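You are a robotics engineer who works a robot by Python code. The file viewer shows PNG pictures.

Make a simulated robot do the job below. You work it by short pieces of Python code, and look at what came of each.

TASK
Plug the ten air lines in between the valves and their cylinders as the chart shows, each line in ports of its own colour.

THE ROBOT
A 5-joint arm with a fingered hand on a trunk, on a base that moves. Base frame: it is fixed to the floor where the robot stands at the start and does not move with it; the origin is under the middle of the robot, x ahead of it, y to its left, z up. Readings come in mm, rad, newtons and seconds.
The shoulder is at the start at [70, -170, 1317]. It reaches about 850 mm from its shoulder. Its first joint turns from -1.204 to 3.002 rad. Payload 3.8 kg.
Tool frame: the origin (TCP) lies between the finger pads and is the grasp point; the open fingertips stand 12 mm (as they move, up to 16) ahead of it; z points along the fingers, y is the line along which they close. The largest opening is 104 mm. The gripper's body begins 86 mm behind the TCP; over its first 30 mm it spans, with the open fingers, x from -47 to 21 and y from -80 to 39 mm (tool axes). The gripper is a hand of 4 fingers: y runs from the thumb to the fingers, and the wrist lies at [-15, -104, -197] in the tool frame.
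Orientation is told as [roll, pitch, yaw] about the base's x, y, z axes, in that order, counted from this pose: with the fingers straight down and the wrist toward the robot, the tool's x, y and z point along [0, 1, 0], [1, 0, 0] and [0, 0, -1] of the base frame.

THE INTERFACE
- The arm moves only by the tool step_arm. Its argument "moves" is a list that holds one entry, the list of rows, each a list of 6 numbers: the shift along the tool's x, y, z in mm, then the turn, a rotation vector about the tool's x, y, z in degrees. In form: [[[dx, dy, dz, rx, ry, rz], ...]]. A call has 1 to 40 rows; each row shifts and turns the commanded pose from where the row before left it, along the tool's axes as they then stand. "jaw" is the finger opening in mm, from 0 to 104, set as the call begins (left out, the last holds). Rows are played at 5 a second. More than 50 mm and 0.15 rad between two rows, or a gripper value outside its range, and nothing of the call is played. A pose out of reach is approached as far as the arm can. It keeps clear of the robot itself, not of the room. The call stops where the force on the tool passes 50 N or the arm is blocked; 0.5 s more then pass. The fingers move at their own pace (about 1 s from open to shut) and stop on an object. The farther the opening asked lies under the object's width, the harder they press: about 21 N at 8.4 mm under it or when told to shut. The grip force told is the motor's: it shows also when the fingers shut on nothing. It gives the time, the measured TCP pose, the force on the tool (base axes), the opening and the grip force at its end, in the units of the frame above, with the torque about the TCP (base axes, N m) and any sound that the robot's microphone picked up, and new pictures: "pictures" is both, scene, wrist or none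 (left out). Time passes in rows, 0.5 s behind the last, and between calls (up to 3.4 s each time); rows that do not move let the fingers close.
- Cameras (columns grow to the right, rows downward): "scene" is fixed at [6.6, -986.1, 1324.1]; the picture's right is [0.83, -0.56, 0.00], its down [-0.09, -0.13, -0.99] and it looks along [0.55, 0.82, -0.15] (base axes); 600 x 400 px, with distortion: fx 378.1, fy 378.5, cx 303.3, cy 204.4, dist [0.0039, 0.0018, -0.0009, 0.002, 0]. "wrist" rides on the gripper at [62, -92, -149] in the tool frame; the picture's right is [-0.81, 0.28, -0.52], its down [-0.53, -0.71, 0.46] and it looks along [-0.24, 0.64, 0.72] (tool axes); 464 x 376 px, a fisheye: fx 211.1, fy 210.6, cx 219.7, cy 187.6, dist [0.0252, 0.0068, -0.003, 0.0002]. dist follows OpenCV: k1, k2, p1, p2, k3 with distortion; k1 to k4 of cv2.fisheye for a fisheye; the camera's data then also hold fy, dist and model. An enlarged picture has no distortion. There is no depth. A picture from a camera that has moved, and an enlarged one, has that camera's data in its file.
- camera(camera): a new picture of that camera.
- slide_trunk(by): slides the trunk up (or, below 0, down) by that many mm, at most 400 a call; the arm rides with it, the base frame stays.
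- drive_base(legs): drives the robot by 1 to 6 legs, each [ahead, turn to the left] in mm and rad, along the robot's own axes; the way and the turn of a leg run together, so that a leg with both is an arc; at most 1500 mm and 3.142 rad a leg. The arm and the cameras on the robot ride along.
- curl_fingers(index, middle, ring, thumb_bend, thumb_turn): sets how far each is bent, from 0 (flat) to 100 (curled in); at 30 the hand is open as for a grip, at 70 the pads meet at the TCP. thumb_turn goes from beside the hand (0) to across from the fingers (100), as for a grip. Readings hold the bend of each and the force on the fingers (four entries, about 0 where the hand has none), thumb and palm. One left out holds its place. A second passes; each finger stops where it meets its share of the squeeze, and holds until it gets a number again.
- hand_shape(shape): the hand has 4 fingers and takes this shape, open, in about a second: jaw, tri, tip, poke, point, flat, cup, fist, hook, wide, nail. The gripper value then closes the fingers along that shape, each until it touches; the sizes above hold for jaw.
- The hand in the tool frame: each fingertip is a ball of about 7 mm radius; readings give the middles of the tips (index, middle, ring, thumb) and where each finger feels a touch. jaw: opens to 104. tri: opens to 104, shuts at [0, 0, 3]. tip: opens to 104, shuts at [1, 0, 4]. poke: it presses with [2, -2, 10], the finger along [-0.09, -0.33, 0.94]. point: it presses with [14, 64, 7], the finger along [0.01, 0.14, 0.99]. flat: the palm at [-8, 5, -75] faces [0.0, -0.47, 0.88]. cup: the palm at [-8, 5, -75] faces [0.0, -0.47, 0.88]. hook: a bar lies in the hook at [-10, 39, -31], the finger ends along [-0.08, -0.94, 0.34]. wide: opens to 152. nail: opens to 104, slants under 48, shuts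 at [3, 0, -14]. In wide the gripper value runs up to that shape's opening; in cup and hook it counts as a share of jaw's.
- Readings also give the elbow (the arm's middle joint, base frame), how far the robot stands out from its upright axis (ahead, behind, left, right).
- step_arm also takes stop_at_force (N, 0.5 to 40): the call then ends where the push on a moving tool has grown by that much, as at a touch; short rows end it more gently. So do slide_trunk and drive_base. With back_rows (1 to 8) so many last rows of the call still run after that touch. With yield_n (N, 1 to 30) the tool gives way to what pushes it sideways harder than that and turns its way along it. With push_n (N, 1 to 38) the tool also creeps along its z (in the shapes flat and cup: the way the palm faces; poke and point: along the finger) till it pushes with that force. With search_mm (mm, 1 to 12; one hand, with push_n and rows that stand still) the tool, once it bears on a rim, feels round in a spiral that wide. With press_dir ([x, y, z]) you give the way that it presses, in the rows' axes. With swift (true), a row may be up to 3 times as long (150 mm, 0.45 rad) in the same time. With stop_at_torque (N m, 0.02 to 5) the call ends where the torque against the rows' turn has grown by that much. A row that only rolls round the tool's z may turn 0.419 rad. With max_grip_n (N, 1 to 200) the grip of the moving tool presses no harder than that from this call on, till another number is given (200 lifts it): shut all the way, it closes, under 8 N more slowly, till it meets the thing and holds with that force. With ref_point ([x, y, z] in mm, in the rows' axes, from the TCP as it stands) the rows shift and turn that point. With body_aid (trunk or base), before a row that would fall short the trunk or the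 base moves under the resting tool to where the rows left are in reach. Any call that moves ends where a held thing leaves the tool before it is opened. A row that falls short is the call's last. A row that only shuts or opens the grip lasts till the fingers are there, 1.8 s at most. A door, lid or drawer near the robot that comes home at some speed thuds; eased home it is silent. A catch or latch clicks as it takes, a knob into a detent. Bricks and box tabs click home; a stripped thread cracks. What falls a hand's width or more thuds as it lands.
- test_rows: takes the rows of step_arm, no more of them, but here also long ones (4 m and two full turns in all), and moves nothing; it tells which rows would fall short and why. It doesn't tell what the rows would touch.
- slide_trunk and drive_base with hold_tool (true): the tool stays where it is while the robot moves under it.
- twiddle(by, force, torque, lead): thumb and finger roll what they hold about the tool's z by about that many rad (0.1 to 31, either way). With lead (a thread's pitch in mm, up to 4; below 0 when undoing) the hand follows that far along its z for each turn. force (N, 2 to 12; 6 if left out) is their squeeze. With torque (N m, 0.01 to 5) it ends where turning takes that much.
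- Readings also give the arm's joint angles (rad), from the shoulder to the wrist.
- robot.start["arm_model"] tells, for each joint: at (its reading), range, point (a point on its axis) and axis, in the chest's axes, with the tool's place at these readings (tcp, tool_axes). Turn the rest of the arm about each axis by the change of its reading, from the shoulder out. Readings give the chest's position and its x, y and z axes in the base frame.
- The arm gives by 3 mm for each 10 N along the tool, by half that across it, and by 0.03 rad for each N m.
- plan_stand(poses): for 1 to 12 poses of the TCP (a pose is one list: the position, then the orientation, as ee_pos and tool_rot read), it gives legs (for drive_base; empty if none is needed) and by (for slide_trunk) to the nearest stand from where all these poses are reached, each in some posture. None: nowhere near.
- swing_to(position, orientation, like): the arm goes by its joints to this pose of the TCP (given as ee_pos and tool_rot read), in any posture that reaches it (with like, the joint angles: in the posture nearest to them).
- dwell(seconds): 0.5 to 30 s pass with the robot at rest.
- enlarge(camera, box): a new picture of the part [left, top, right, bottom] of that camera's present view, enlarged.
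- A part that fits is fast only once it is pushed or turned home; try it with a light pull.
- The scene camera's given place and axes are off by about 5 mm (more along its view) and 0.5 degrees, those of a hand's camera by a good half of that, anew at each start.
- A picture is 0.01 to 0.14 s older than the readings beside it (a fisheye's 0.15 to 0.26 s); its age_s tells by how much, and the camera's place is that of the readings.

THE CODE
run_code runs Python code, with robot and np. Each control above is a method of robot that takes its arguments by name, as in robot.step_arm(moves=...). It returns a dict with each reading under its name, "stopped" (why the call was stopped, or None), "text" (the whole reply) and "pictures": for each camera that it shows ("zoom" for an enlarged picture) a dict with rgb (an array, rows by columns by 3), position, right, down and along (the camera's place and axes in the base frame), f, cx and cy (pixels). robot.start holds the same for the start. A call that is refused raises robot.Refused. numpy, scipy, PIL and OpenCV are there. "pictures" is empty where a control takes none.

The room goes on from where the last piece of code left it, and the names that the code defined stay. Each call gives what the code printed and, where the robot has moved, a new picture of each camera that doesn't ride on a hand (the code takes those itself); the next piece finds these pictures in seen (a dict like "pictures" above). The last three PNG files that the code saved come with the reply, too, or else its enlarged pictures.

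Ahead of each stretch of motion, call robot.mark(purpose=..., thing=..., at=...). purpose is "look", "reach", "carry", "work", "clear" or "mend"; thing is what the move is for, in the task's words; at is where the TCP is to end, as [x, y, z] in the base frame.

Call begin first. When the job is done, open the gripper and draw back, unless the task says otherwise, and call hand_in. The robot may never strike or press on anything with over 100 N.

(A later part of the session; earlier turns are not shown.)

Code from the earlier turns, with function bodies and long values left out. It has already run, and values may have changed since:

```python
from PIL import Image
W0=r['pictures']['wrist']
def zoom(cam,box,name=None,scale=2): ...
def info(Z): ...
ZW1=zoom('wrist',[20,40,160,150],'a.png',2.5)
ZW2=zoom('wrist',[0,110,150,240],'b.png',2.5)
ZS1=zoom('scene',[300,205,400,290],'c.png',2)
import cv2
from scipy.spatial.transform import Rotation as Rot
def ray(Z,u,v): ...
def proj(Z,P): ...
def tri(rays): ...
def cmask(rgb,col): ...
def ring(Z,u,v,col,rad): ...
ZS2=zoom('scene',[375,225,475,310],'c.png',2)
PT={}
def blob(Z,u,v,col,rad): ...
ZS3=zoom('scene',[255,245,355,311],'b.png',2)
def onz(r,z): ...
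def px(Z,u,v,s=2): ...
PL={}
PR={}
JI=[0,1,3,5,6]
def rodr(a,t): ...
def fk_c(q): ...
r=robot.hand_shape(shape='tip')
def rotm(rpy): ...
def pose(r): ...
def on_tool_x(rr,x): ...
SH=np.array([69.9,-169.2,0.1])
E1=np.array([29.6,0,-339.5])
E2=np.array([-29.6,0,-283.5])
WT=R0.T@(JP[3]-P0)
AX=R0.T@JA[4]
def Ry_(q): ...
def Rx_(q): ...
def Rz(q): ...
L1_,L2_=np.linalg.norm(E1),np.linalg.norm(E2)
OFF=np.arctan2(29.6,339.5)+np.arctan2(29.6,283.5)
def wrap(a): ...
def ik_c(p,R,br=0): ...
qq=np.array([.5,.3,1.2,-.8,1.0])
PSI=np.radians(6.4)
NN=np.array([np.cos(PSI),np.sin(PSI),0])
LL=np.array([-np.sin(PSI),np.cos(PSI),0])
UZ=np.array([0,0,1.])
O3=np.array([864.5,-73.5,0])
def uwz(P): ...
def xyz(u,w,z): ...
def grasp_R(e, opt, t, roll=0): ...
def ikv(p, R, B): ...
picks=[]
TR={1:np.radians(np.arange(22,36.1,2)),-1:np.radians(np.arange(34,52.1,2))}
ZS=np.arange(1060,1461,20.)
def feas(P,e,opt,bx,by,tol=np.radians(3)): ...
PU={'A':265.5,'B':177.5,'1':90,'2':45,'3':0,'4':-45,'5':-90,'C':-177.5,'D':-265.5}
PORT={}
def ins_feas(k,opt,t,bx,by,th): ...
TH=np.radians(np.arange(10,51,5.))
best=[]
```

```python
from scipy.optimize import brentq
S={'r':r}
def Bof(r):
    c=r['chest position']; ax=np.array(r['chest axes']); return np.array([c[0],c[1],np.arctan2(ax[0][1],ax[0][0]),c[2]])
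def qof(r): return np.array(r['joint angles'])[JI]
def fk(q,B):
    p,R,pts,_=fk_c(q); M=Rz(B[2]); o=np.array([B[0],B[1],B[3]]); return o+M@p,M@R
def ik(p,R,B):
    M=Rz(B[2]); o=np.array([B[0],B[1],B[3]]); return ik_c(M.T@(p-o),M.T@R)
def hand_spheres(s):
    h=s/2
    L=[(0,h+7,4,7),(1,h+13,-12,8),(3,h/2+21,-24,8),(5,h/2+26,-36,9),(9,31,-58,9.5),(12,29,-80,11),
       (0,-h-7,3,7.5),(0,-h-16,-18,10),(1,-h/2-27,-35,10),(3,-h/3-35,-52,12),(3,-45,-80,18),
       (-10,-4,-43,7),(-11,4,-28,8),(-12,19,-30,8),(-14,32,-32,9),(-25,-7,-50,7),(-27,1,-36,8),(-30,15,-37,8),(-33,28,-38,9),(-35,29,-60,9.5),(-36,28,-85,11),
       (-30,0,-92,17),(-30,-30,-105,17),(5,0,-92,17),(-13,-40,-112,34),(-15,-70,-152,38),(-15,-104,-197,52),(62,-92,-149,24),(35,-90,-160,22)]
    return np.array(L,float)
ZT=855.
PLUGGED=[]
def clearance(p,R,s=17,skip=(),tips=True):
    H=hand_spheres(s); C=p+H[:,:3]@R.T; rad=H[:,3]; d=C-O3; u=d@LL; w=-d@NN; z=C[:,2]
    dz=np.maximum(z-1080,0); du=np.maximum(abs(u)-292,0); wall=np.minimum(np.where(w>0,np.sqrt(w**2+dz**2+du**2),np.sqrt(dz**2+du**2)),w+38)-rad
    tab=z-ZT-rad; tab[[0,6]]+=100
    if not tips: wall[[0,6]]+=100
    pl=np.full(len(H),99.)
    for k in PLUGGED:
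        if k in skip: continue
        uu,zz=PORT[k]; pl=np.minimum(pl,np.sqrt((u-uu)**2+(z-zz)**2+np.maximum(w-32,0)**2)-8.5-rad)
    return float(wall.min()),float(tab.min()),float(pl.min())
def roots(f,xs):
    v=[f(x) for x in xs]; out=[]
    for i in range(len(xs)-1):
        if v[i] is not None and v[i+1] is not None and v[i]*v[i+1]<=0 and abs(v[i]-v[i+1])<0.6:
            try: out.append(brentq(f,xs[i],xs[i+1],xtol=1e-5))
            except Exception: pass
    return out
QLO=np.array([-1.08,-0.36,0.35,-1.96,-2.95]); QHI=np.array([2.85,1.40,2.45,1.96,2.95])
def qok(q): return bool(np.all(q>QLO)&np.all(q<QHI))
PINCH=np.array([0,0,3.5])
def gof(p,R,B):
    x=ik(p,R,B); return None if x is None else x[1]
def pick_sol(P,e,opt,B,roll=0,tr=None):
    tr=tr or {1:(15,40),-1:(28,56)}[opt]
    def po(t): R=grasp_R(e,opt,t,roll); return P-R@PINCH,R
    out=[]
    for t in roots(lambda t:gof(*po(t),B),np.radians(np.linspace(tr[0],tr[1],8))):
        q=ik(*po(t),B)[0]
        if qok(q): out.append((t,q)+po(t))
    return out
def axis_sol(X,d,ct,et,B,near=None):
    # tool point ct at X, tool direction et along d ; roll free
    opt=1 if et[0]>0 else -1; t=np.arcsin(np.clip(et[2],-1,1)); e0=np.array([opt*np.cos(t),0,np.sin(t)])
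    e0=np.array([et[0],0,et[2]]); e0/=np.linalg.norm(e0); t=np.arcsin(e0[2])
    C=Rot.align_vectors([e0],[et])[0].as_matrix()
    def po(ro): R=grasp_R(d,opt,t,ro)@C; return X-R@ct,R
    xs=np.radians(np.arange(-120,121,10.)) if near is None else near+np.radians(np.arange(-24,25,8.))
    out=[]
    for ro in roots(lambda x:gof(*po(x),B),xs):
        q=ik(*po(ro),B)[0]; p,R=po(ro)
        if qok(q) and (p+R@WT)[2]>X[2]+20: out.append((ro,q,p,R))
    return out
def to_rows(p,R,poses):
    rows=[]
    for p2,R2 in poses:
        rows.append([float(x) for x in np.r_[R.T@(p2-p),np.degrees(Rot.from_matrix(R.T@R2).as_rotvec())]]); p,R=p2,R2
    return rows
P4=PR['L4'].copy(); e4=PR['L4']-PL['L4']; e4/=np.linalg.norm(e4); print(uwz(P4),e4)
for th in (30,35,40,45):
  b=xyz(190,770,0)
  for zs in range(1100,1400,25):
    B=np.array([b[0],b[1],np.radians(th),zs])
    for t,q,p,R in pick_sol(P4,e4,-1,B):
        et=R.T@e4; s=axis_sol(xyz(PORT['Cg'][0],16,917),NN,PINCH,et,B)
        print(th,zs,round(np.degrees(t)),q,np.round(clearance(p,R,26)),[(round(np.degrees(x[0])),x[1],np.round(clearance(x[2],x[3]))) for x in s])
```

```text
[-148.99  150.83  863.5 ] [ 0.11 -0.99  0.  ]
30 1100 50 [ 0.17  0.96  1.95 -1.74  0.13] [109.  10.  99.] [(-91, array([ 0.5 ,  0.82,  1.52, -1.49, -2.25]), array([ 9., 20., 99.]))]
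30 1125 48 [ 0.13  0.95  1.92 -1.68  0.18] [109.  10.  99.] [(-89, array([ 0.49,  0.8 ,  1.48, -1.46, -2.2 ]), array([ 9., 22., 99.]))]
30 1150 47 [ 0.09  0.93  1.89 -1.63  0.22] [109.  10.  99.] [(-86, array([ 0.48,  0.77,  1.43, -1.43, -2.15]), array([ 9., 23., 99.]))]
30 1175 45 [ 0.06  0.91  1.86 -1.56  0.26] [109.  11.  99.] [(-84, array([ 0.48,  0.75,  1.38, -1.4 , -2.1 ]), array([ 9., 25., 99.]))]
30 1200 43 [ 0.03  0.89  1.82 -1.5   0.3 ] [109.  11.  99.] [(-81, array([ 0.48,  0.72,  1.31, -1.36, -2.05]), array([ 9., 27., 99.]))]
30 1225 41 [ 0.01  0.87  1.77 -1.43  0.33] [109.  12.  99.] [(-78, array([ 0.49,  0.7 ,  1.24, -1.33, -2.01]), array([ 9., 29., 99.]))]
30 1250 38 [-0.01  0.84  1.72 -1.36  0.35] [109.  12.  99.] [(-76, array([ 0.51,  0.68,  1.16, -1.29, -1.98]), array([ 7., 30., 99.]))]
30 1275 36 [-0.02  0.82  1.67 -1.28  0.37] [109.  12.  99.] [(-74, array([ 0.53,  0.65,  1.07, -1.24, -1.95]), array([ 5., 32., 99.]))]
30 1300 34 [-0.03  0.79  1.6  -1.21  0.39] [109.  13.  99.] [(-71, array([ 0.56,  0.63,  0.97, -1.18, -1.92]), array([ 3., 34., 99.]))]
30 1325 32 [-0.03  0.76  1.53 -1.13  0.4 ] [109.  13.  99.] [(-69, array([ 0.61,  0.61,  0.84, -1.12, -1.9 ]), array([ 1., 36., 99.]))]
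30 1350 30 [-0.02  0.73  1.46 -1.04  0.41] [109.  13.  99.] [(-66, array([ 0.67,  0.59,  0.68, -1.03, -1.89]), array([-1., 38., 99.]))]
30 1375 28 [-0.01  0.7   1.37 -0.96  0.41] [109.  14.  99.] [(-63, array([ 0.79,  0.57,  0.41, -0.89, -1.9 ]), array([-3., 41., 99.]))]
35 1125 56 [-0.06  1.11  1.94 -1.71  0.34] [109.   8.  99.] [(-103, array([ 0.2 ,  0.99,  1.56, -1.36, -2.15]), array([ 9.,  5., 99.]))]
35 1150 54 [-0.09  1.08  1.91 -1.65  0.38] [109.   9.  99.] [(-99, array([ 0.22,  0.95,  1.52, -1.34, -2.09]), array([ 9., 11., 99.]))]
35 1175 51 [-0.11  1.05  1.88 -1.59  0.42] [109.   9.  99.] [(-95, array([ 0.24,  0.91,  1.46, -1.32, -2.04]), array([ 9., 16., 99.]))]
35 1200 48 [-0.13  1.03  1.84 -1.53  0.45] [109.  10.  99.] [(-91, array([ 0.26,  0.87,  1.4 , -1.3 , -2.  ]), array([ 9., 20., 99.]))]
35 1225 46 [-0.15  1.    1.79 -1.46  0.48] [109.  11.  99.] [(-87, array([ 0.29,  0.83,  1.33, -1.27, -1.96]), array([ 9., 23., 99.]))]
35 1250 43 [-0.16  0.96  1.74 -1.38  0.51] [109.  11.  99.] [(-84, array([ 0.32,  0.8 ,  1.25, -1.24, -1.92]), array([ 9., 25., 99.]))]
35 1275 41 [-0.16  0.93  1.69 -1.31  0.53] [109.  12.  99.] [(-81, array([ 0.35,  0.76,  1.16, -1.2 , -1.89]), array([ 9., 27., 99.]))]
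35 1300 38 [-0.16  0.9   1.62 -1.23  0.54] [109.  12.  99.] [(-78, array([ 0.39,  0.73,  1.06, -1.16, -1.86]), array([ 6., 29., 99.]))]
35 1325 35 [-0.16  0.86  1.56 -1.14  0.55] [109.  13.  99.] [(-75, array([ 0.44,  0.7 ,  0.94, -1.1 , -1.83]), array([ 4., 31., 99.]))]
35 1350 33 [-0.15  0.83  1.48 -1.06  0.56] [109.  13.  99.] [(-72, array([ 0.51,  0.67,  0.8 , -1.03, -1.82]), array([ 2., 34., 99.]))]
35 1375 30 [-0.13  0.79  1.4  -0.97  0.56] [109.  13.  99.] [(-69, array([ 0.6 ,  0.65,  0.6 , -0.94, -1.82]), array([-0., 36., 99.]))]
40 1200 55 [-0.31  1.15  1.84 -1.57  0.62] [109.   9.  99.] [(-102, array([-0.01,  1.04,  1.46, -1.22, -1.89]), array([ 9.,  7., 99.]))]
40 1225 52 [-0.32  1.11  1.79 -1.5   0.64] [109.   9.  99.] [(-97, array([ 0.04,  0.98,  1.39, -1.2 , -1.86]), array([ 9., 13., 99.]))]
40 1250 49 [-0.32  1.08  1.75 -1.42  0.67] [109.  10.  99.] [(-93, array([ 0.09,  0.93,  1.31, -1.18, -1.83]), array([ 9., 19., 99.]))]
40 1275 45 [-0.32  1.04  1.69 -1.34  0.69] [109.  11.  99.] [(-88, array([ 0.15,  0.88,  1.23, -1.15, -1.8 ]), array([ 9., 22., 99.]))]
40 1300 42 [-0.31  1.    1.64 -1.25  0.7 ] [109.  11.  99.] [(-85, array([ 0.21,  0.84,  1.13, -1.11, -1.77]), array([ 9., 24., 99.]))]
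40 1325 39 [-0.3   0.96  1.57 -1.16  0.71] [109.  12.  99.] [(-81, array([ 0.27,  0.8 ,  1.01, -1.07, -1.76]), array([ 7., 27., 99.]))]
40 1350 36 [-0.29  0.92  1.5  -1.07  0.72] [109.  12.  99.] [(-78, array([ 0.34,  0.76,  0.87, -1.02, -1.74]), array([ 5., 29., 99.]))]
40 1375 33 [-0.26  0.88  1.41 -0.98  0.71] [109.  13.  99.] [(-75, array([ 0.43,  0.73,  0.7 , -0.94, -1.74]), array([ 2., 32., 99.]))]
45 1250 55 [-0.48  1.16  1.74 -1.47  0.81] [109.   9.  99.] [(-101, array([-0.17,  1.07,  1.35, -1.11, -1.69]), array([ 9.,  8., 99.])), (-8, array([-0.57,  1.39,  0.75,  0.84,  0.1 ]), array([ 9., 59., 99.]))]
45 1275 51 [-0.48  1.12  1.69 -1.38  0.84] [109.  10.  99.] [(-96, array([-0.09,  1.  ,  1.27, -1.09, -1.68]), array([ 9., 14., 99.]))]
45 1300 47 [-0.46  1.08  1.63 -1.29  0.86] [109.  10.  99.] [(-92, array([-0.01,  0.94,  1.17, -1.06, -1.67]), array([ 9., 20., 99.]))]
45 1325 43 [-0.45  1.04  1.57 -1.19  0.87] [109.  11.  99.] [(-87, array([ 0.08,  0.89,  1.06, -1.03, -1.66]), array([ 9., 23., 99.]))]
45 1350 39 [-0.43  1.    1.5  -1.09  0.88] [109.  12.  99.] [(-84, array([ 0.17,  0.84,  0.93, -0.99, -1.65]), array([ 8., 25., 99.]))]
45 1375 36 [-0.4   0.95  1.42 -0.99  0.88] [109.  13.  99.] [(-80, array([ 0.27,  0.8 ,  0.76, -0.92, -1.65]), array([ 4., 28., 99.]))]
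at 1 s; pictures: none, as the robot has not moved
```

```python
def clr_off(opt,t,ro,off,wg=17):
    R=grasp_R(NN,opt,np.radians(t),np.radians(ro)); p=xyz(0,wg,917)-R@PINCH
    H=hand_spheres(22); C=p+H[:,:3]@R.T; d=C-O3; u=d@LL; w=-d@NN; z=C[:,2]
    return (np.sqrt((u-off[0])**2+(z-917-off[1])**2+np.maximum(w-32,0)**2)-8.5-H[:,3]).min()
ros=[-95,-85,-75,-60,-45,-30,-15,0,15,30,45,60]
print('roll',ros)
for opt,t in [(-1,38),(-1,45),(-1,52),(1,25),(1,35)]:
    print('opt',opt,t)
    for off in [(88,0),(88,63),(88,-63),(45,0),(-45,0),(45,47),(-45,47),(45,-47),(0,-47),(0,47),(0,63)]:
        print('   ',off,[int(clr_off(opt,t,ro,off)) for ro in ros])
b=xyz(190,770,0)
for th in (10,20,30,40):
  for opt,t in ((1,30),(-1,42)):
    print(th,opt)
    for k in ['Dg','Cg','5g','3g','1g','Bg','Ag','Sb']:
        print('    ',k,ins_feas(k,opt,np.radians(t),b[0],b[1],np.radians(th))[2::3])
```

```text
roll [-95, -85, -75, -60, -45, -30, -15, 0, 15, 30, 45, 60]
opt -1 38
    (88, 0) [-3, -3, -5, -2, 16, 27, 37, 46, 53, 57, 60, 64]
    (88, 63) [15, 6, 3, 1, 1, 1, 23, 41, 51, 61, 71, 76]
    (88, -63) [9, 24, 36, 49, 59, 68, 75, 78, 81, 86, 90, 92]
    (45, 0) [-10, -12, -8, -10, -12, -3, 2, 7, 12, 14, 18, 23]
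    (-45, 0) [31, 31, 28, 23, 19, 15, 12, 6, -1, -5, -8, -1]
    (45, 47) [4, 2, 5, -3, -6, -3, -12, 0, 6, 17, 25, 31]
    (-45, 47) [39, 36, 34, 30, 22, 14, 6, 2, 6, -5, -4, -3]
    (45, -47) [-2, 1, 8, 19, 26, 32, 34, 38, 42, 47, 51, 46]
    (0, -47) [7, 11, 14, 16, 20, 25, 29, 34, 30, 25, 20, 16]
    (0, 47) [10, 5, 0, -4, -8, -1, -5, -15, -10, -8, -13, -1]
    (0, 63) [23, 19, 14, 5, 1, 5, -5, -6, -5, -13, -2, 5]
opt -1 45
    (88, 0) [6, 6, 0, 0, 16, 27, 36, 46, 52, 57, 60, 64]
    (88, 63) [23, 16, 15, 12, 11, 10, 24, 41, 51, 61, 70, 76]
    (88, -63) [15, 25, 36, 49, 59, 67, 74, 78, 81, 86, 90, 92]
    (45, 0) [-11, -12, -9, -8, -14, -3, 2, 6, 12, 15, 18, 23]
    (-45, 0) [31, 31, 28, 23, 19, 15, 12, 5, -1, -4, -4, 2]
    (45, 47) [7, 8, 11, -1, -3, -3, -12, 0, 6, 17, 25, 30]
    (-45, 47) [39, 36, 34, 28, 21, 15, 8, 8, 9, -2, -1, -4]
    (45, -47) [-2, 2, 7, 19, 26, 31, 34, 38, 42, 47, 51, 46]
    (0, -47) [7, 10, 14, 16, 20, 25, 29, 34, 30, 25, 20, 16]
    (0, 47) [9, 4, 0, -2, -3, 2, -3, -15, -11, -7, -15, -3]
    (0, 63) [22, 18, 14, 7, 6, 9, -3, -4, -5, -13, -1, 5]
opt -1 52
    (88, 0) [17, 14, 5, 4, 18, 28, 36, 45, 52, 57, 60, 64]
    (88, 63) [32, 28, 28, 24, 22, 20, 27, 42, 52, 61, 69, 75]
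    (88, -63) [21, 28, 38, 50, 58, 66, 73, 78, 82, 86, 90, 92]
    (45, 0) [-11, -13, -10, -6, -13, -4, 2, 6, 11, 15, 18, 23]
    (-45, 0) [31, 31, 28, 23, 18, 14, 11, 3, -1, -3, 0, 6]
    (45, 47) [11, 13, 13, 3, 2, -1, -11, 0, 6, 16, 25, 29]
    (-45, 47) [39, 36, 34, 27, 21, 15, 11, 12, 11, 2, 2, -2]
    (45, -47) [-2, 3, 7, 18, 25, 30, 34, 38, 42, 47, 51, 46]
    (0, -47) [6, 9, 13, 16, 20, 25, 29, 34, 30, 25, 20, 16]
    (0, 47) [7, 3, 0, -1, 0, 7, -3, -14, -12, -5, -12, -3]
    (0, 63) [21, 18, 14, 10, 10, 11, 1, 0, -4, -12, 0, 5]
opt 1 25
    (88, 0) [-3, -3, 2, -8, 2, 18, 34, 45, 53, 57, 60, 64]
    (88, 63) [23, 10, 4, 4, 7, 1, 3, 21, 43, 60, 69, 76]
    (88, -63) [0, 4, 16, 38, 55, 67, 75, 78, 82, 86, 91, 92]
    (45, 0) [1, 0, 1, -7, -14, -6, 0, 8, 12, 15, 19, 23]
    (-45, 0) [31, 31, 27, 23, 18, 14, 12, 9, 3, -3, -11, -8]
    (45, 47) [1, -1, -12, -4, 6, 6, -9, -10, 4, 16, 23, 31]
    (-45, 47) [38, 36, 34, 32, 25, 16, 6, -1, -14, -1, 6, 3]
    (45, -47) [-12, -3, 6, 17, 24, 32, 34, 38, 43, 47, 51, 46]
    (0, -47) [6, 12, 14, 17, 20, 25, 30, 34, 29, 25, 20, 16]
    (0, 47) [12, 8, 5, -2, -12, -9, 3, 1, 2, -8, -16, -4]
    (0, 63) [27, 21, 15, 6, -2, -12, -2, 7, 4, -10, -9, 3]
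opt 1 35
    (88, 0) [11, 11, 14, 4, 9, 19, 33, 44, 52, 57, 60, 64]
    (88, 63) [28, 19, 16, 20, 21, 15, 14, 26, 44, 58, 68, 76]
    (88, -63) [12, 14, 22, 40, 55, 66, 74, 78, 82, 86, 91, 92]
    (45, 0) [9, 7, 6, -4, -12, -5, 0, 6, 12, 15, 19, 23]
    (-45, 0) [31, 31, 28, 23, 18, 14, 12, 8, 3, -3, -12, -7]
    (45, 47) [2, 0, -4, 1, 13, 11, -1, -4, 5, 15, 22, 30]
    (-45, 47) [39, 36, 34, 32, 24, 17, 6, 0, -5, 3, 13, 8]
    (45, -47) [-5, 0, 6, 16, 24, 31, 34, 38, 42, 47, 51, 46]
    (0, -47) [5, 10, 14, 16, 20, 25, 30, 34, 29, 25, 20, 16]
    (0, 47) [12, 8, 4, -2, -13, -7, 4, 9, 6, -4, -12, -5]
    (0, 63) [26, 20, 16, 6, -1, -5, 2, 14, 9, -2, -4, 4]
10 1
     Dg [(1140, 22)]
     Cg [(1140, 25), (1200, 25), (1260, 25)]
     5g [(1180, 31), (1240, 31), (1300, 31)]
     3g [(1200, 37), (1260, 37), (1320, 37)]
     1g [(1200, 43), (1260, 43), (1320, 43)]
     Bg [(1200, 49), (1260, 49), (1320, 49)]
     Ag [(1180, 58), (1240, 55), (1300, 55)]
     Sb [(1280, 40), (1340, 40), (1400, 40), (1460, 40)]
10 -1
     Dg [(1200, -68), (1260, -65)]
     Cg [(1200, -59), (1260, -59), (1320, -59)]
     5g [(1220, -53), (1280, -53), (1340, -50)]
     3g [(1220, -44), (1280, -44), (1340, -44)]
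     1g [(1200, -35), (1260, -35), (1320, -35), (1380, -38)]
     Bg [(1200, -29), (1260, -29), (1320, -29)]
     Ag [(1240, -23), (1300, -23)]
     Sb [(1180, -41), (1240, -41), (1300, -41), (1360, -41), (1420, -41)]
20 1
     Dg [(1160, 10), (1220, 10), (1280, 10)]
     Cg [(1180, 13), (1240, 16), (1300, 16), (1360, 19)]
     5g [(1200, 22), (1260, 22), (1320, 22), (1380, 25)]
     3g [(1220, 28), (1280, 31), (1340, 31), (1400, 31)]
     1g [(1220, 37), (1280, 37), (1340, 37), (1400, 40)]
     Bg [(1220, 46), (1280, 46), (1340, 46), (1400, 46)]
     Ag [(1220, 52), (1280, 52), (1340, 52)]
     Sb [(1320, 34), (1380, 34), (1440, 34)]
20 -1
     Dg [(1220, -77), (1280, -74), (1340, -71)]
     Cg [(1240, -68), (1300, -65), (1360, -65)]
     5g [(1240, -59), (1300, -59), (1360, -56), (1420, -56)]
     3g [(1240, -50), (1300, -50), (1360, -50), (1420, -47)]
     1g [(1240, -41), (1300, -41), (1360, -41), (1420, -41)]
     Bg [(1220, -32), (1280, -32), (1340, -32), (1400, -32)]
     Ag [(1200, -26), (1260, -26), (1320, -26)]
     Sb [(1260, -47), (1320, -47), (1380, -47), (1440, -44)]
30 1
     Dg [(1140, -5), (1200, -5), (1260, -2), (1320, 4)]
     Cg [(1180, 1), (1240, 4), (1300, 7), (1360, 10)]
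     5g [(1200, 10), (1260, 13), (1320, 13), (1380, 16), (1440, 19)]
     3g [(1220, 19), (1280, 22), (1340, 22), (1400, 25), (1460, 28)]
     1g [(1240, 28), (1300, 31), (1360, 31), (1420, 34)]
     Bg [(1240, 37), (1300, 37), (1360, 40), (1420, 40)]
     Ag [(1240, 46), (1300, 46), (1360, 46), (1420, 46)]
     Sb [(1360, 25), (1420, 25)]
30 -1
     Dg [(1180, -89), (1240, -83), (1300, -80), (1360, -77)]
     Cg [(1220, -77), (1280, -74), (1340, -71), (1400, -68)]
     5g [(1240, -68), (1300, -65), (1360, -65), (1420, -62)]
     3g [(1260, -59), (1320, -56), (1380, -56), (1440, -53)]
     1g [(1260, -50), (1320, -47), (1380, -47), (1440, -44)]
     Bg [(1260, -38), (1320, -38), (1380, -38), (1440, -38)]
     Ag [(1240, -32), (1300, -32), (1360, -29), (1420, -29)]
     Sb [(1300, -53), (1360, -53), (1420, -53)]
40 1
     Dg [(1200, -20), (1260, -14), (1320, -8)]
     Cg [(1120, -17), (1180, -14), (1240, -11), (1300, -5), (1360, 1), (1420, 7)]
     5g [(1180, -5), (1240, -2), (1300, 1), (1360, 7), (1420, 10)]
     3g [(1240, 10), (1300, 10), (1360, 13), (1420, 16)]
     1g [(1260, 19), (1320, 22), (1380, 22), (1440, 25)]
     Bg [(1260, 28), (1320, 31), (1380, 31), (1440, 34)]
     Ag [(1240, 37), (1300, 37), (1360, 40), (1420, 40)]
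     Sb [(1400, 16), (1460, 16)]
40 -1
     Dg [(1200, -98), (1260, -92), (1320, -86)]
     Cg [(1180, -92), (1240, -89), (1300, -83), (1360, -77), (1420, -74)]
     5g [(1200, -80), (1260, -77), (1320, -74), (1380, -71), (1440, -65)]
     3g [(1240, -68), (1300, -65), (1360, -62), (1420, -59)]
     1g [(1260, -59), (1320, -56), (1380, -53), (1440, -50)]
     Bg [(1260, -47), (1320, -47), (1380, -44), (1440, -44)]
     Ag [(1240, -38), (1300, -38), (1360, -35), (1420, -35)]
     Sb [(1320, -65), (1380, -62), (1440, -62)]
at 1 s; pictures: none, as the robot has not moved
```

```python
def ease_poses(path,vmax=42,wmax=0.125,ramp=2):
    # path: dense list of (p,R); resample with smooth speed
    d=[0]
    for (p1,R1),(p2,R2) in zip(path[:-1],path[1:]):
        d.append(d[-1]+max(np.linalg.norm(p2-p1)/vmax,Rot.from_matrix(R1.T@R2).magnitude()/wmax,1e-6))
    d=np.array(d); n=1
    while True:
        v=np.array([min(1,(i+1)/(ramp+1),(n-i)/(ramp+1)) for i in range(n)])
        if v.sum()>=d[-1]: break
        n+=1
    s=np.cumsum(v)/v.sum()*d[-1]; out=[]
    for x in s:
        i=min(max(np.searchsorted(d,x),1),len(d)-1); f=(x-d[i-1])/(d[i]-d[i-1]); (p1,R1),(p2,R2)=path[i-1],path[i]
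        out.append((p1+(p2-p1)*f,R1@Rot.from_rotvec(f*Rot.from_matrix(R1.T@R2).as_rotvec()).as_matrix()))
    return out
from scipy.interpolate import PchipInterpolator, CubicSpline
def jpath(qs,B,n=120):
    qs=np.array(qs); P=np.array([fk(q,B)[0] for q in qs]); 
    d=np.r_[0,np.cumsum(np.linalg.norm(np.diff(P,axis=0),axis=1)+100*np.linalg.norm(np.diff(qs,axis=0),axis=1))]
    f=PchipInterpolator(d,qs) if len(qs)>2 else (lambda x: qs[0]+(qs[1]-qs[0])*x/d[-1])
    return [fk(f(x),B) for x in np.linspace(0,d[-1],n)]
th=np.radians(42); Ld=80; B1=np.array([Ld*np.sin(th)/th,Ld*(1-np.cos(th))/th,th,1316.6]); print(uwz([B1[0],B1[1],0]))
for dz in (0,50,100):
    for t,q,p,R in pick_sol(P4+dz*UZ,e4,-1,B1): print(dz,np.degrees(t),q)
t,q,p,R=pick_sol(P4,e4,-1,B1)[0]
print([(np.degrees(x[0]),x[1],clearance(x[2],x[3])) for x in axis_sol(xyz(PORT['Dg'][0],16,917),NN,PINCH,R.T@e4,B1)])
qh=pick_sol(P4+90*UZ,e4,-1,B1)[0][1]
r=S['r']; B0=Bof(r); path=jpath([qof(r),qh],B0); ps=ease_poses(path); print(len(ps)); print(np.array([p for p,R in ps[::3]]))
rows=to_rows(*pose(r),ps); print(robot.test_rows(moves=[rows])['text'])
```

```text
[189.12 775.22   0.  ]
0 41.53405467293896 [-0.34  1.    1.58 -1.2   0.75]
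50 48.375027824214264 [-0.36  1.08  1.69 -1.37  0.72]
100 55.32985530630548 [-0.36  1.16  1.79 -1.53  0.68]
[(np.float64(-89.34795030212663), array([ 0.21,  0.91,  0.79, -0.83, -1.79]), (8.668467457455339, 21.410129229950712, 99.0))]
18
[[ 432.13 -631.12 1428.44]
 [ 444.45 -663.14 1354.5 ]
 [ 439.66 -696.03 1270.16]
 [ 419.15 -718.65 1184.13]
 [ 384.99 -707.24 1079.32]
 [ 334.19 -657.05  982.74]]
every row is in reach
fingertips at the last pose, as now bent (base frame): [[357.0, -673.0, 954.0], [325.0, -611.0, 988.0], [321.0, -612.0, 1005.0], [263.0, -603.0, 954.0]]
at 1 s; pictures: scene
```

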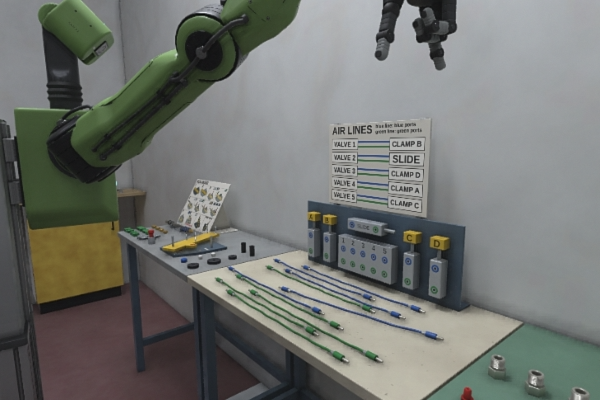

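```python
LOG=[]
def brief(r):
    p,R=pose(r); print('t',r['clock'],'stop:',r['stopped'],'p',p,'uwz',uwz(p),'F',r['contact_force'],'w',r['gripper_width'],'gf',r['grasp_force'],'q',qof(r),'B',np.round(Bof(r),3).tolist(), {k:r[k] for k in r if 'sound' in k})
def go(ps,quiet=False,**kw):
    rows=to_rows(*pose(S['r']),ps); r=robot.step_arm(moves=[rows],pictures='none',**kw); S['r']=r; LOG.append(r)
    p,R=pose(r)
    if not quiet:
        brief(r); print('   err',p-ps[-1][0],'deg',np.degrees(Rot.from_matrix(R@ps[-1][1].T).as_rotvec()),len(rows),'rows')
    return r
WP=[]
def wpic(name=None):
    r=robot.camera(camera='wrist'); W=r['pictures']['wrist']; W['pose']=pose(S['r']); WP.append(W)
    if name: Image.fromarray(W['rgb']).resize((928,752),Image.LANCZOS).save(name)
    return W
W0['pose']=pose(robot.start); WP.append(W0)
robot.mark(purpose='reach',thing='green air line, right plug',at=[float(x) for x in P4])
r=go(ps,jaw=30); print(r['text'])
ZH2=zoom('scene',[330,290,600,400],'a.png',2); PH2=pose(r); RH2=r
W=wpic('w.png')
```

```text
t 5.2 stop: None p [ 313.2 -637.3  956.8] uwz [-498.83  610.71  956.8 ] F [-0.2, 0.5, -0.7] w 32.0 gf 0.1 q [-0.36  1.14  1.77 -1.5   0.68] B [-0.2, -0.7, 0.0, 1316.6] {}
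   err [ 0.84 -0.42  1.1 ] deg [0.15 0.17 0.03] 18 rows
clock: 5.2
ee_pos: [313.2, -637.3, 956.8]
tool_rot: [-0.941, 0.004, -0.627]
contact_force: [-0.2, 0.5, -0.7]
torque: [0.02, 0.04, -0.01]
gripper_width: 32.0
grasp_force: 0.1
shape: tip
bend: [58.0, 93.0, 95.0, 58.0, 100.0]
finger forces: [0.0, 0.0, 0.0, 0.1, 0.0, 0.1]
fingertips: [[-0.3, 21.3, 4.0], [-8.5, -4.6, -46.8], [-24.6, -6.8, -55.0], [0.1, -22.6, 3.2]]
joint angles: [-0.358, 1.136, 0.0, 1.768, 0.0, -1.499, 0.679]
elbow: [46.5, -477.3, 1171.1]
joints allow a turn about the tool's z of: [0.0, 0.0]
trunk travel left (down, up): [-770.0, 170.0]
robot x, y, heading: [3.8, 2.6, 0.003]
stands out: [392.0, 272.0, 309.0, 663.0]
chest position: [-0.2, -0.7, 1316.6]
chest axes: [[1.0, 0.0, 0.0], [0.0, 1.0, 0.0003], [0.0, -0.0003, 1.0]]
at 5 s; pictures: scene, a.png, w.png
```

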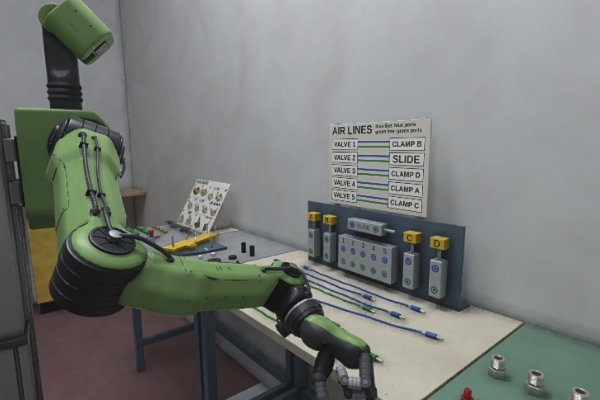

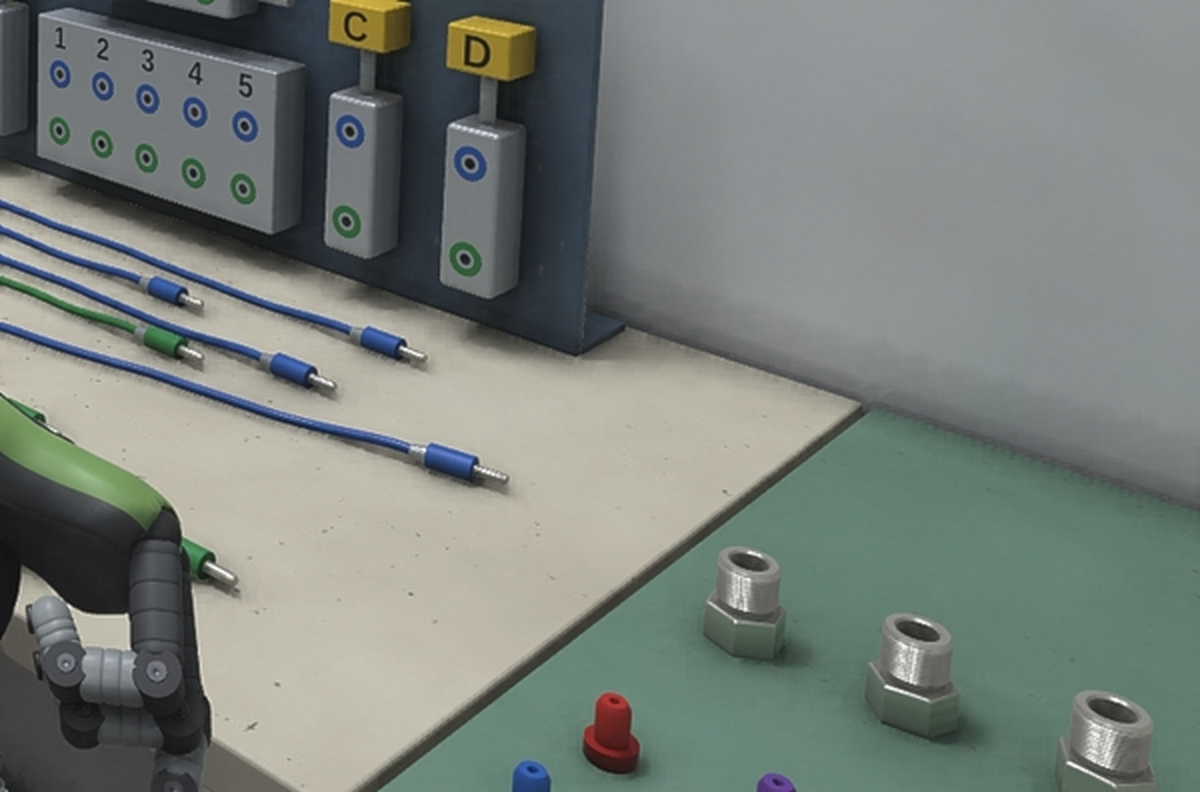

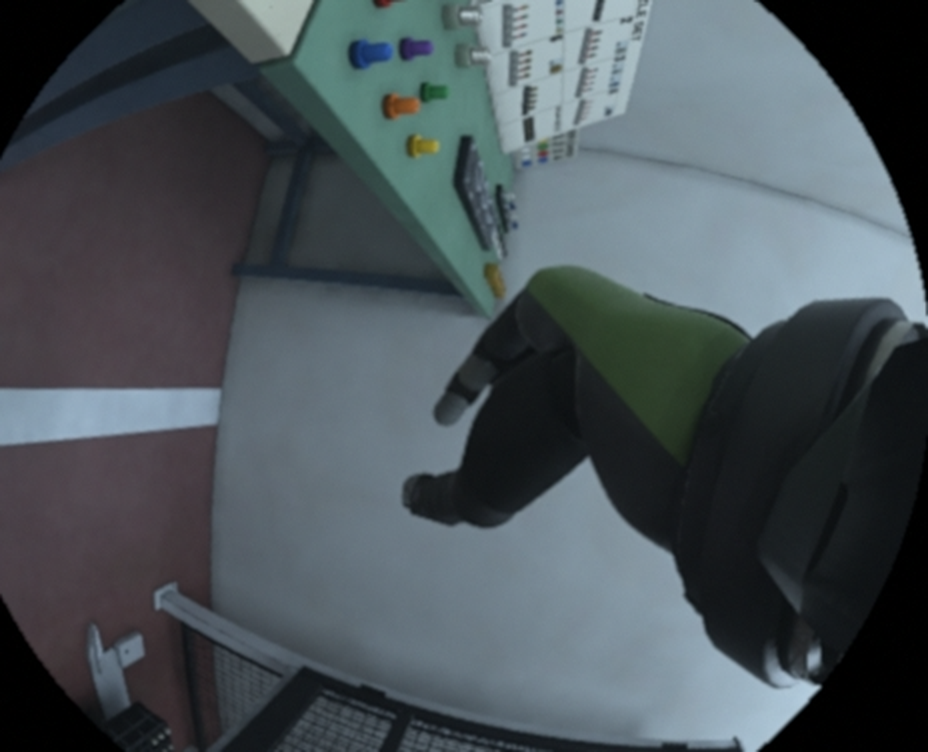

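```python
r=robot.drive_base(legs=[[80,float(np.radians(42))]]); S['r']=r; brief(r); print(r['text'])
W=wpic('w.png')
def sbox(P,half=50):
    c=robot.start['pictures']['scene']; u,v=proj(c,P); return [int(round(u-half)),int(round(v-half*.66)),int(round(u+half)),int(round(v+half*.66))]
p,R=pose(r)
ZH3=zoom('scene',sbox(p+np.array([-20,40,0]),90),'a.png',2)
```

```text
t 7.6 stop: None p [ 732.4 -238.3  954.3] uwz [-149.05  149.65  954.3 ] F [-0.2, 0.2, 0.5] w 32.0 gf 0.1 q [-0.35  1.13  1.77 -1.5   0.67] B [73.5, 26.5, 0.731, 1317.4] {}
clock: 7.6
ee_pos: [732.4, -238.3, 954.3]
tool_rot: [-0.942, 0.005, 0.102]
contact_force: [-0.2, 0.2, 0.5]
torque: [-0.02, 0.0, 0.0]
gripper_width: 32.0
grasp_force: 0.1
shape: tip
bend: [58.0, 93.0, 95.0, 58.0, 100.0]
finger forces: [0.0, 0.0, 0.0, 0.1, 0.1, 0.0]
fingertips: [[-0.3, 21.3, 4.0], [-8.5, -4.6, -46.8], [-24.6, -6.8, -55.0], [0.1, -22.6, 3.2]]
joint angles: [-0.354, 1.134, 0.0, 1.766, 0.0, -1.501, 0.674]
elbow: [427.9, -296.3, 1169.9]
trunk travel left (down, up): [-770.0, 170.0]
robot x, y, heading: [72.1, 26.6, 0.731]
stands out: [392.0, 272.0, 309.0, 663.0]
chest position: [73.5, 26.5, 1317.4]
chest axes: [[0.7448, 0.6673, 0.0003], [-0.6673, 0.7448, 0.0005], [0.0001, -0.0005, 1.0]]
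at 8 s; pictures: scene, w.png, a.png
```

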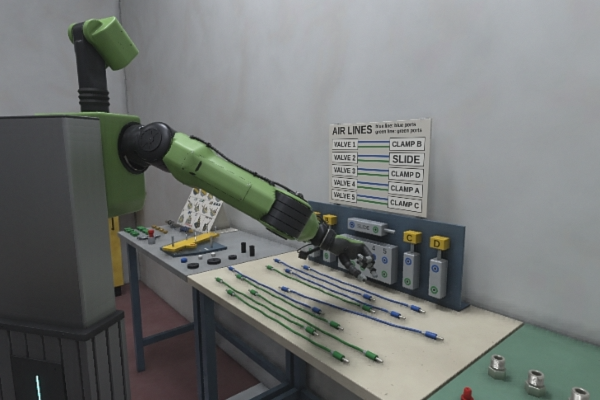

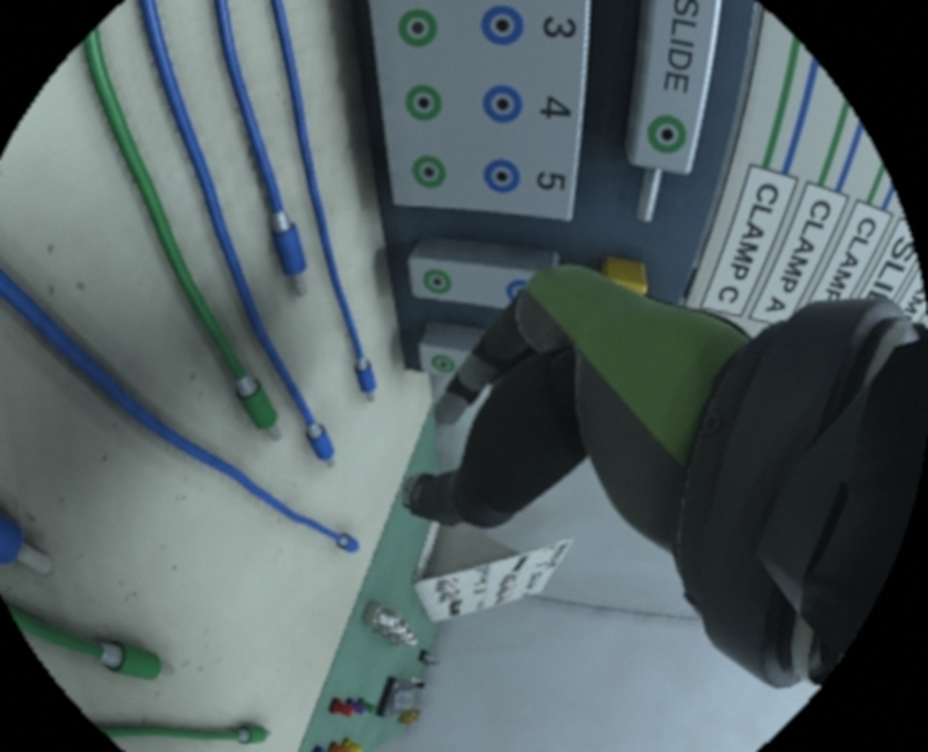

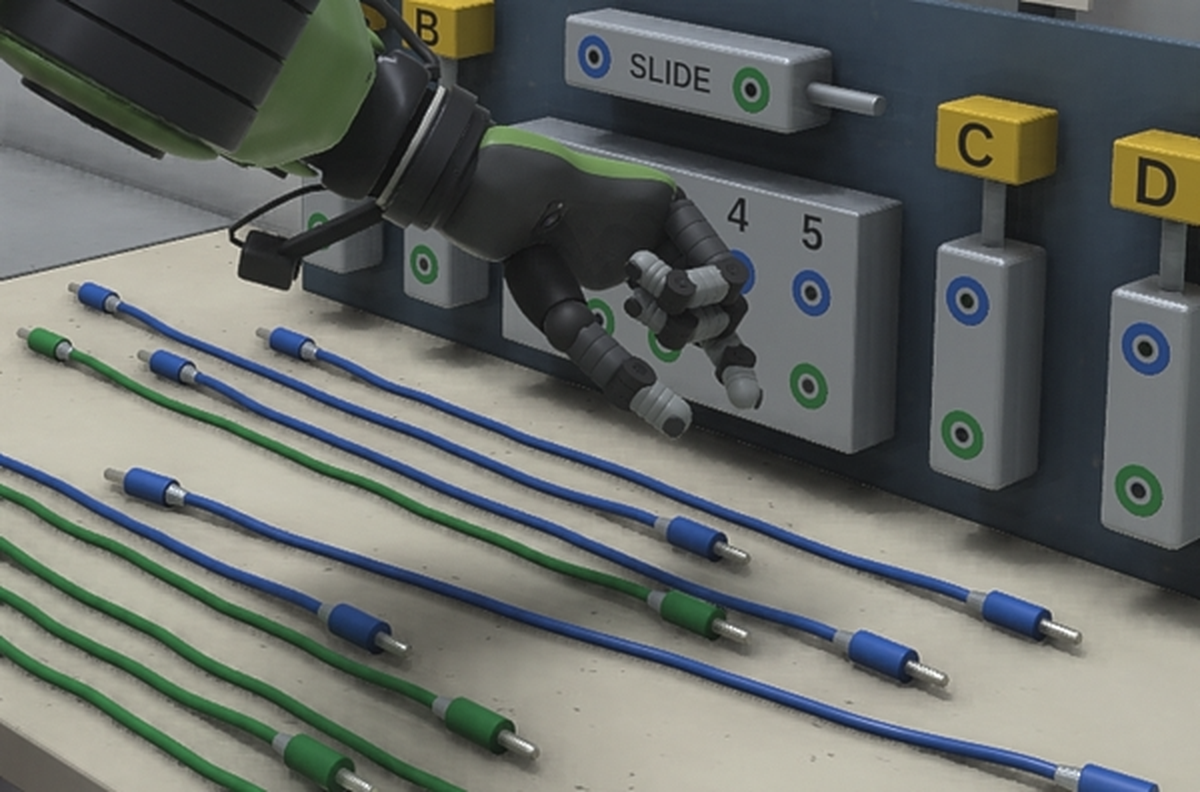

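```python
CAL={'scene':np.zeros(6),'wrist':np.zeros(6)}
SC0=robot.start['pictures']['scene']
def ctype(Z): return 'scene' if np.linalg.norm(np.array(Z['position'])-SC0['position'])<1 else 'wrist'
def camraw(Z):
    M=np.stack([Z['right'],Z['down'],Z['along']],1); u,_,v=np.linalg.svd(M); return np.array(Z['position'],float),u@v
def camc(Z,cal=None):
    o,M=camraw(Z); c=(cal or CAL)[ctype(Z)]; return o+M@c[:3],M@Rot.from_rotvec(c[3:]).as_matrix()
def d2pix(Z,d):
    d=np.asarray(d,float)
    if Z.get('model')=='fisheye':
        rr=np.hypot(d[...,0],d[...,1])+1e-12; t=np.arctan2(rr,d[...,2]); k=Z['dist']; td=t*(1+k[0]*t**2+k[1]*t**4+k[2]*t**6+k[3]*t**8)
        return np.stack([Z['cx']+Z['f']*td*d[...,0]/rr,Z['cy']+Z['fy']*td*d[...,1]/rr],-1)
    x=d[...,0]/d[...,2]; y=d[...,1]/d[...,2]
    if 'dist' in Z:
        k=Z['dist']; r2=x*x+y*y; f=1+k[0]*r2+k[1]*r2*r2; x,y=x*f+2*k[2]*x*y+k[3]*(r2+2*x*x),y*f+k[2]*(r2+2*y*y)+2*k[3]*x*y
    return np.stack([Z['cx']+Z['f']*x,Z['cy']+Z.get('fy',Z['f'])*y],-1)
def pj(Z,P): o,M=camc(Z); return d2pix(Z,(np.asarray(P,float)-o)@M)
def pix2d(Z,u,v):
    x=(u-Z['cx'])/Z['f']; y=(v-Z['cy'])/Z.get('fy',Z['f'])
    if Z.get('model')=='fisheye':
        td=np.hypot(x,y); t=td; k=Z['dist']
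        for _ in range(20): t=td/(1+k[0]*t**2+k[1]*t**4+k[2]*t**6+k[3]*t**8)
        return np.array([np.sin(t)*x/td,np.sin(t)*y/td,np.cos(t)])
    d=np.array([x,y,1.]); return d/np.linalg.norm(d)
def rayc(Z,u,v,s=1): o,M=camc(Z); return o,M@pix2d(Z,(u+.5)/s-.5,(v+.5)/s-.5)
def sample(Z,P):
    uv=pj(Z,P).astype(np.float32); return cv2.remap(Z['rgb'],uv[...,0],uv[...,1],cv2.INTER_CUBIC,borderMode=cv2.BORDER_CONSTANT)
def portP(k): return xyz(PORT[k][0],0,PORT[k][1])
def find_ring(Z,k,srch=8):
    res=.25; h=15+srch; g=np.arange(-h,h+.01,res); A,Bv=np.meshgrid(g,g); P=portP(k)+A[...,None]*LL+Bv[...,None]*UZ
    uv=pj(Z,portP(k)); H,Wd=Z['rgb'].shape[:2]; o,M=camc(Z)
    if (portP(k)-o)@M[:,2]<20 or not(8<uv[0]<Wd-8 and 8<uv[1]<H-8): return None
    m=cmask(sample(Z,P),k[1]).astype(np.float32)
    g2=np.arange(-15,15.01,res); a,b=np.meshgrid(g2,g2); rr=np.hypot(a,b); T=cv2.GaussianBlur(((rr>7)&(rr<11.7)).astype(np.float32),(0,0),3)
    c=cv2.matchTemplate(m,T,cv2.TM_CCOEFF_NORMED); i,j=np.unravel_index(c.argmax(),c.shape)
    if min(i,j)==0 or max(i,j)==c.shape[0]-1: return None
    di=.5*(c[i-1,j]-c[i+1,j])/(c[i-1,j]-2*c[i,j]+c[i+1,j]); dj=.5*(c[i,j-1]-c[i,j+1])/(c[i,j-1]-2*c[i,j]+c[i,j+1])
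    off=np.array([(j+dj)*res-srch,(i+di)*res-srch]); Q=portP(k)+off[0]*LL+off[1]*UZ; d=(Q-o)@M
    return float(c.max()),off,d/np.linalg.norm(d)
OBS=[]
def add_obs(Z,thr=.85,keys=None,show=True,srch=8):
    s=''
    for k in keys or PORT:
        x=find_ring(Z,k,srch)
        if x and x[0]>thr: OBS.append((Z,k,x[2])); s+=f'{k}:{x[0]:.2f}({x[1][0]:.1f},{x[1][1]:.1f}) '
    if show: print(ctype(Z),s)
for Z in (ZS1,ZS2,ZS3): add_obs(Z)
add_obs(ZW2,.7); add_obs(ZW1,.7); add_obs(WP[-1])
```

```text
scene Ag:0.93(-1.6,1.1) Ab:0.94(-1.2,0.7) Bg:0.94(-1.9,0.9) Bb:0.94(-1.5,0.6) 1g:0.93(-0.8,0.8) 1b:0.94(-0.5,0.2) 2g:0.93(-1.0,0.7) 2b:0.94(-0.8,0.2) 3g:0.94(-1.3,0.6) 3b:0.94(-1.0,0.1) 4g:0.94(-1.5,0.6) 4b:0.94(-1.3,0.0) 5g:0.94(-1.8,0.5) 5b:0.94(-1.6,-0.0) Cg:0.94(-1.1,0.3) Cb:0.94(-0.8,0.2) Sb:0.94(0.2,-0.1) Sg:0.94(-0.2,-0.2) 
scene 3g:0.91(-1.3,0.6) 3b:0.94(-1.0,0.1) 4g:0.94(-1.5,0.6) 4b:0.94(-1.2,0.0) 5g:0.94(-1.8,0.5) 5b:0.94(-1.6,-0.0) Cg:0.94(-1.0,0.3) Cb:0.94(-0.7,0.2) Dg:0.92(-1.9,0.2) Db:0.94(-1.6,0.1) Sg:0.94(-0.1,-0.2) 
scene Ag:0.94(-1.5,1.1) Bg:0.94(-1.8,0.9) 1g:0.93(-0.7,0.7) 1b:0.93(-0.4,0.2) 2g:0.92(-0.9,0.7) 2b:0.92(-0.5,0.1) 
wrist Ag:0.76(1.0,-0.3) Bg:0.79(0.7,-0.6) Bb:0.82(0.5,-1.0) 1g:0.75(1.8,-0.9) 1b:0.79(1.7,-1.6) 2g:0.76(1.7,-1.1) 2b:0.80(1.5,-1.7) 3g:0.74(1.4,-1.3) 3b:0.79(1.3,-1.9) 4g:0.75(1.2,-1.7) 4b:0.79(1.1,-1.9) 5g:0.74(1.0,-1.7) 5b:0.78(0.9,-2.2) Cg:0.72(2.0,-2.1) Cb:0.79(1.8,-2.3) Dg:0.72(1.3,-2.4) Db:0.77(1.3,-2.5) Sb:0.85(1.7,-2.3) Sg:0.82(1.6,-2.8) 
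wrist Sb:0.73(1.8,-2.0) 
wrist 3g:0.88(6.2,-7.8)
at 8 s; pictures: none, as the robot has not moved
```

```python
OBS.pop()
r=robot.dwell(seconds=0.5) if False else S['r']
W=wpic(); print(W['position'],W['age_s'],WP[-2]['position'])
add_obs(W,.8,srch=15)
ZW4=zoom('wrist',[180,0,300,120],'a.png',2); add_obs(ZW4,.8,srch=15)
ZW5=zoom('wrist',[180,100,280,200],'b.png',2); add_obs(ZW5,.8,srch=15)
p,R=pose(S['r']); ft=np.array(S['r']['fingertips'])
print(pj(ZH3,p+ft@R.T)*2, pj(W,p+ft@R.T)*2)
ZT1=zoom('scene',sbox(p+np.array([0,0,-30]),50),'c.png',2); print(pj(ZT1,p+ft@R.T)*2)
```

```text
[622.3 -91.  992.8] 0.214 [622.3 -91.  992.8]
wrist 3g:0.89(6.2,-7.8) 3b:0.88(5.9,-9.4) 4g:0.89(6.9,-8.0) 4b:0.90(6.8,-9.6) 5g:0.86(7.6,-8.1) 5b:0.89(7.5,-9.7) Cg:0.83(10.3,-8.6) Sg:0.88(7.3,-12.1) 
wrist 3g:0.88(5.9,-7.4) 3b:0.88(5.9,-9.0) 4g:0.88(6.5,-7.5) 4b:0.89(6.4,-9.1) 5g:0.89(7.1,-7.7) 5b:0.90(7.0,-9.2) 
wrist Cg:0.89(9.4,-7.8) Dg:0.89(10.3,-8.1) 
[[738.6  408.99]
 [636.75 318.73]
 [639.32 281.21]
 [668.99 430.7 ]] [[445.37 418.16]
 [518.69 431.33]
 [565.13 449.21]
 [417.61 497.19]]
[[668.51 271.16]
 [485.   108.53]
 [489.63  40.93]
 [543.08 310.27]]
at 8 s; pictures: a.png, b.png, c.png
```

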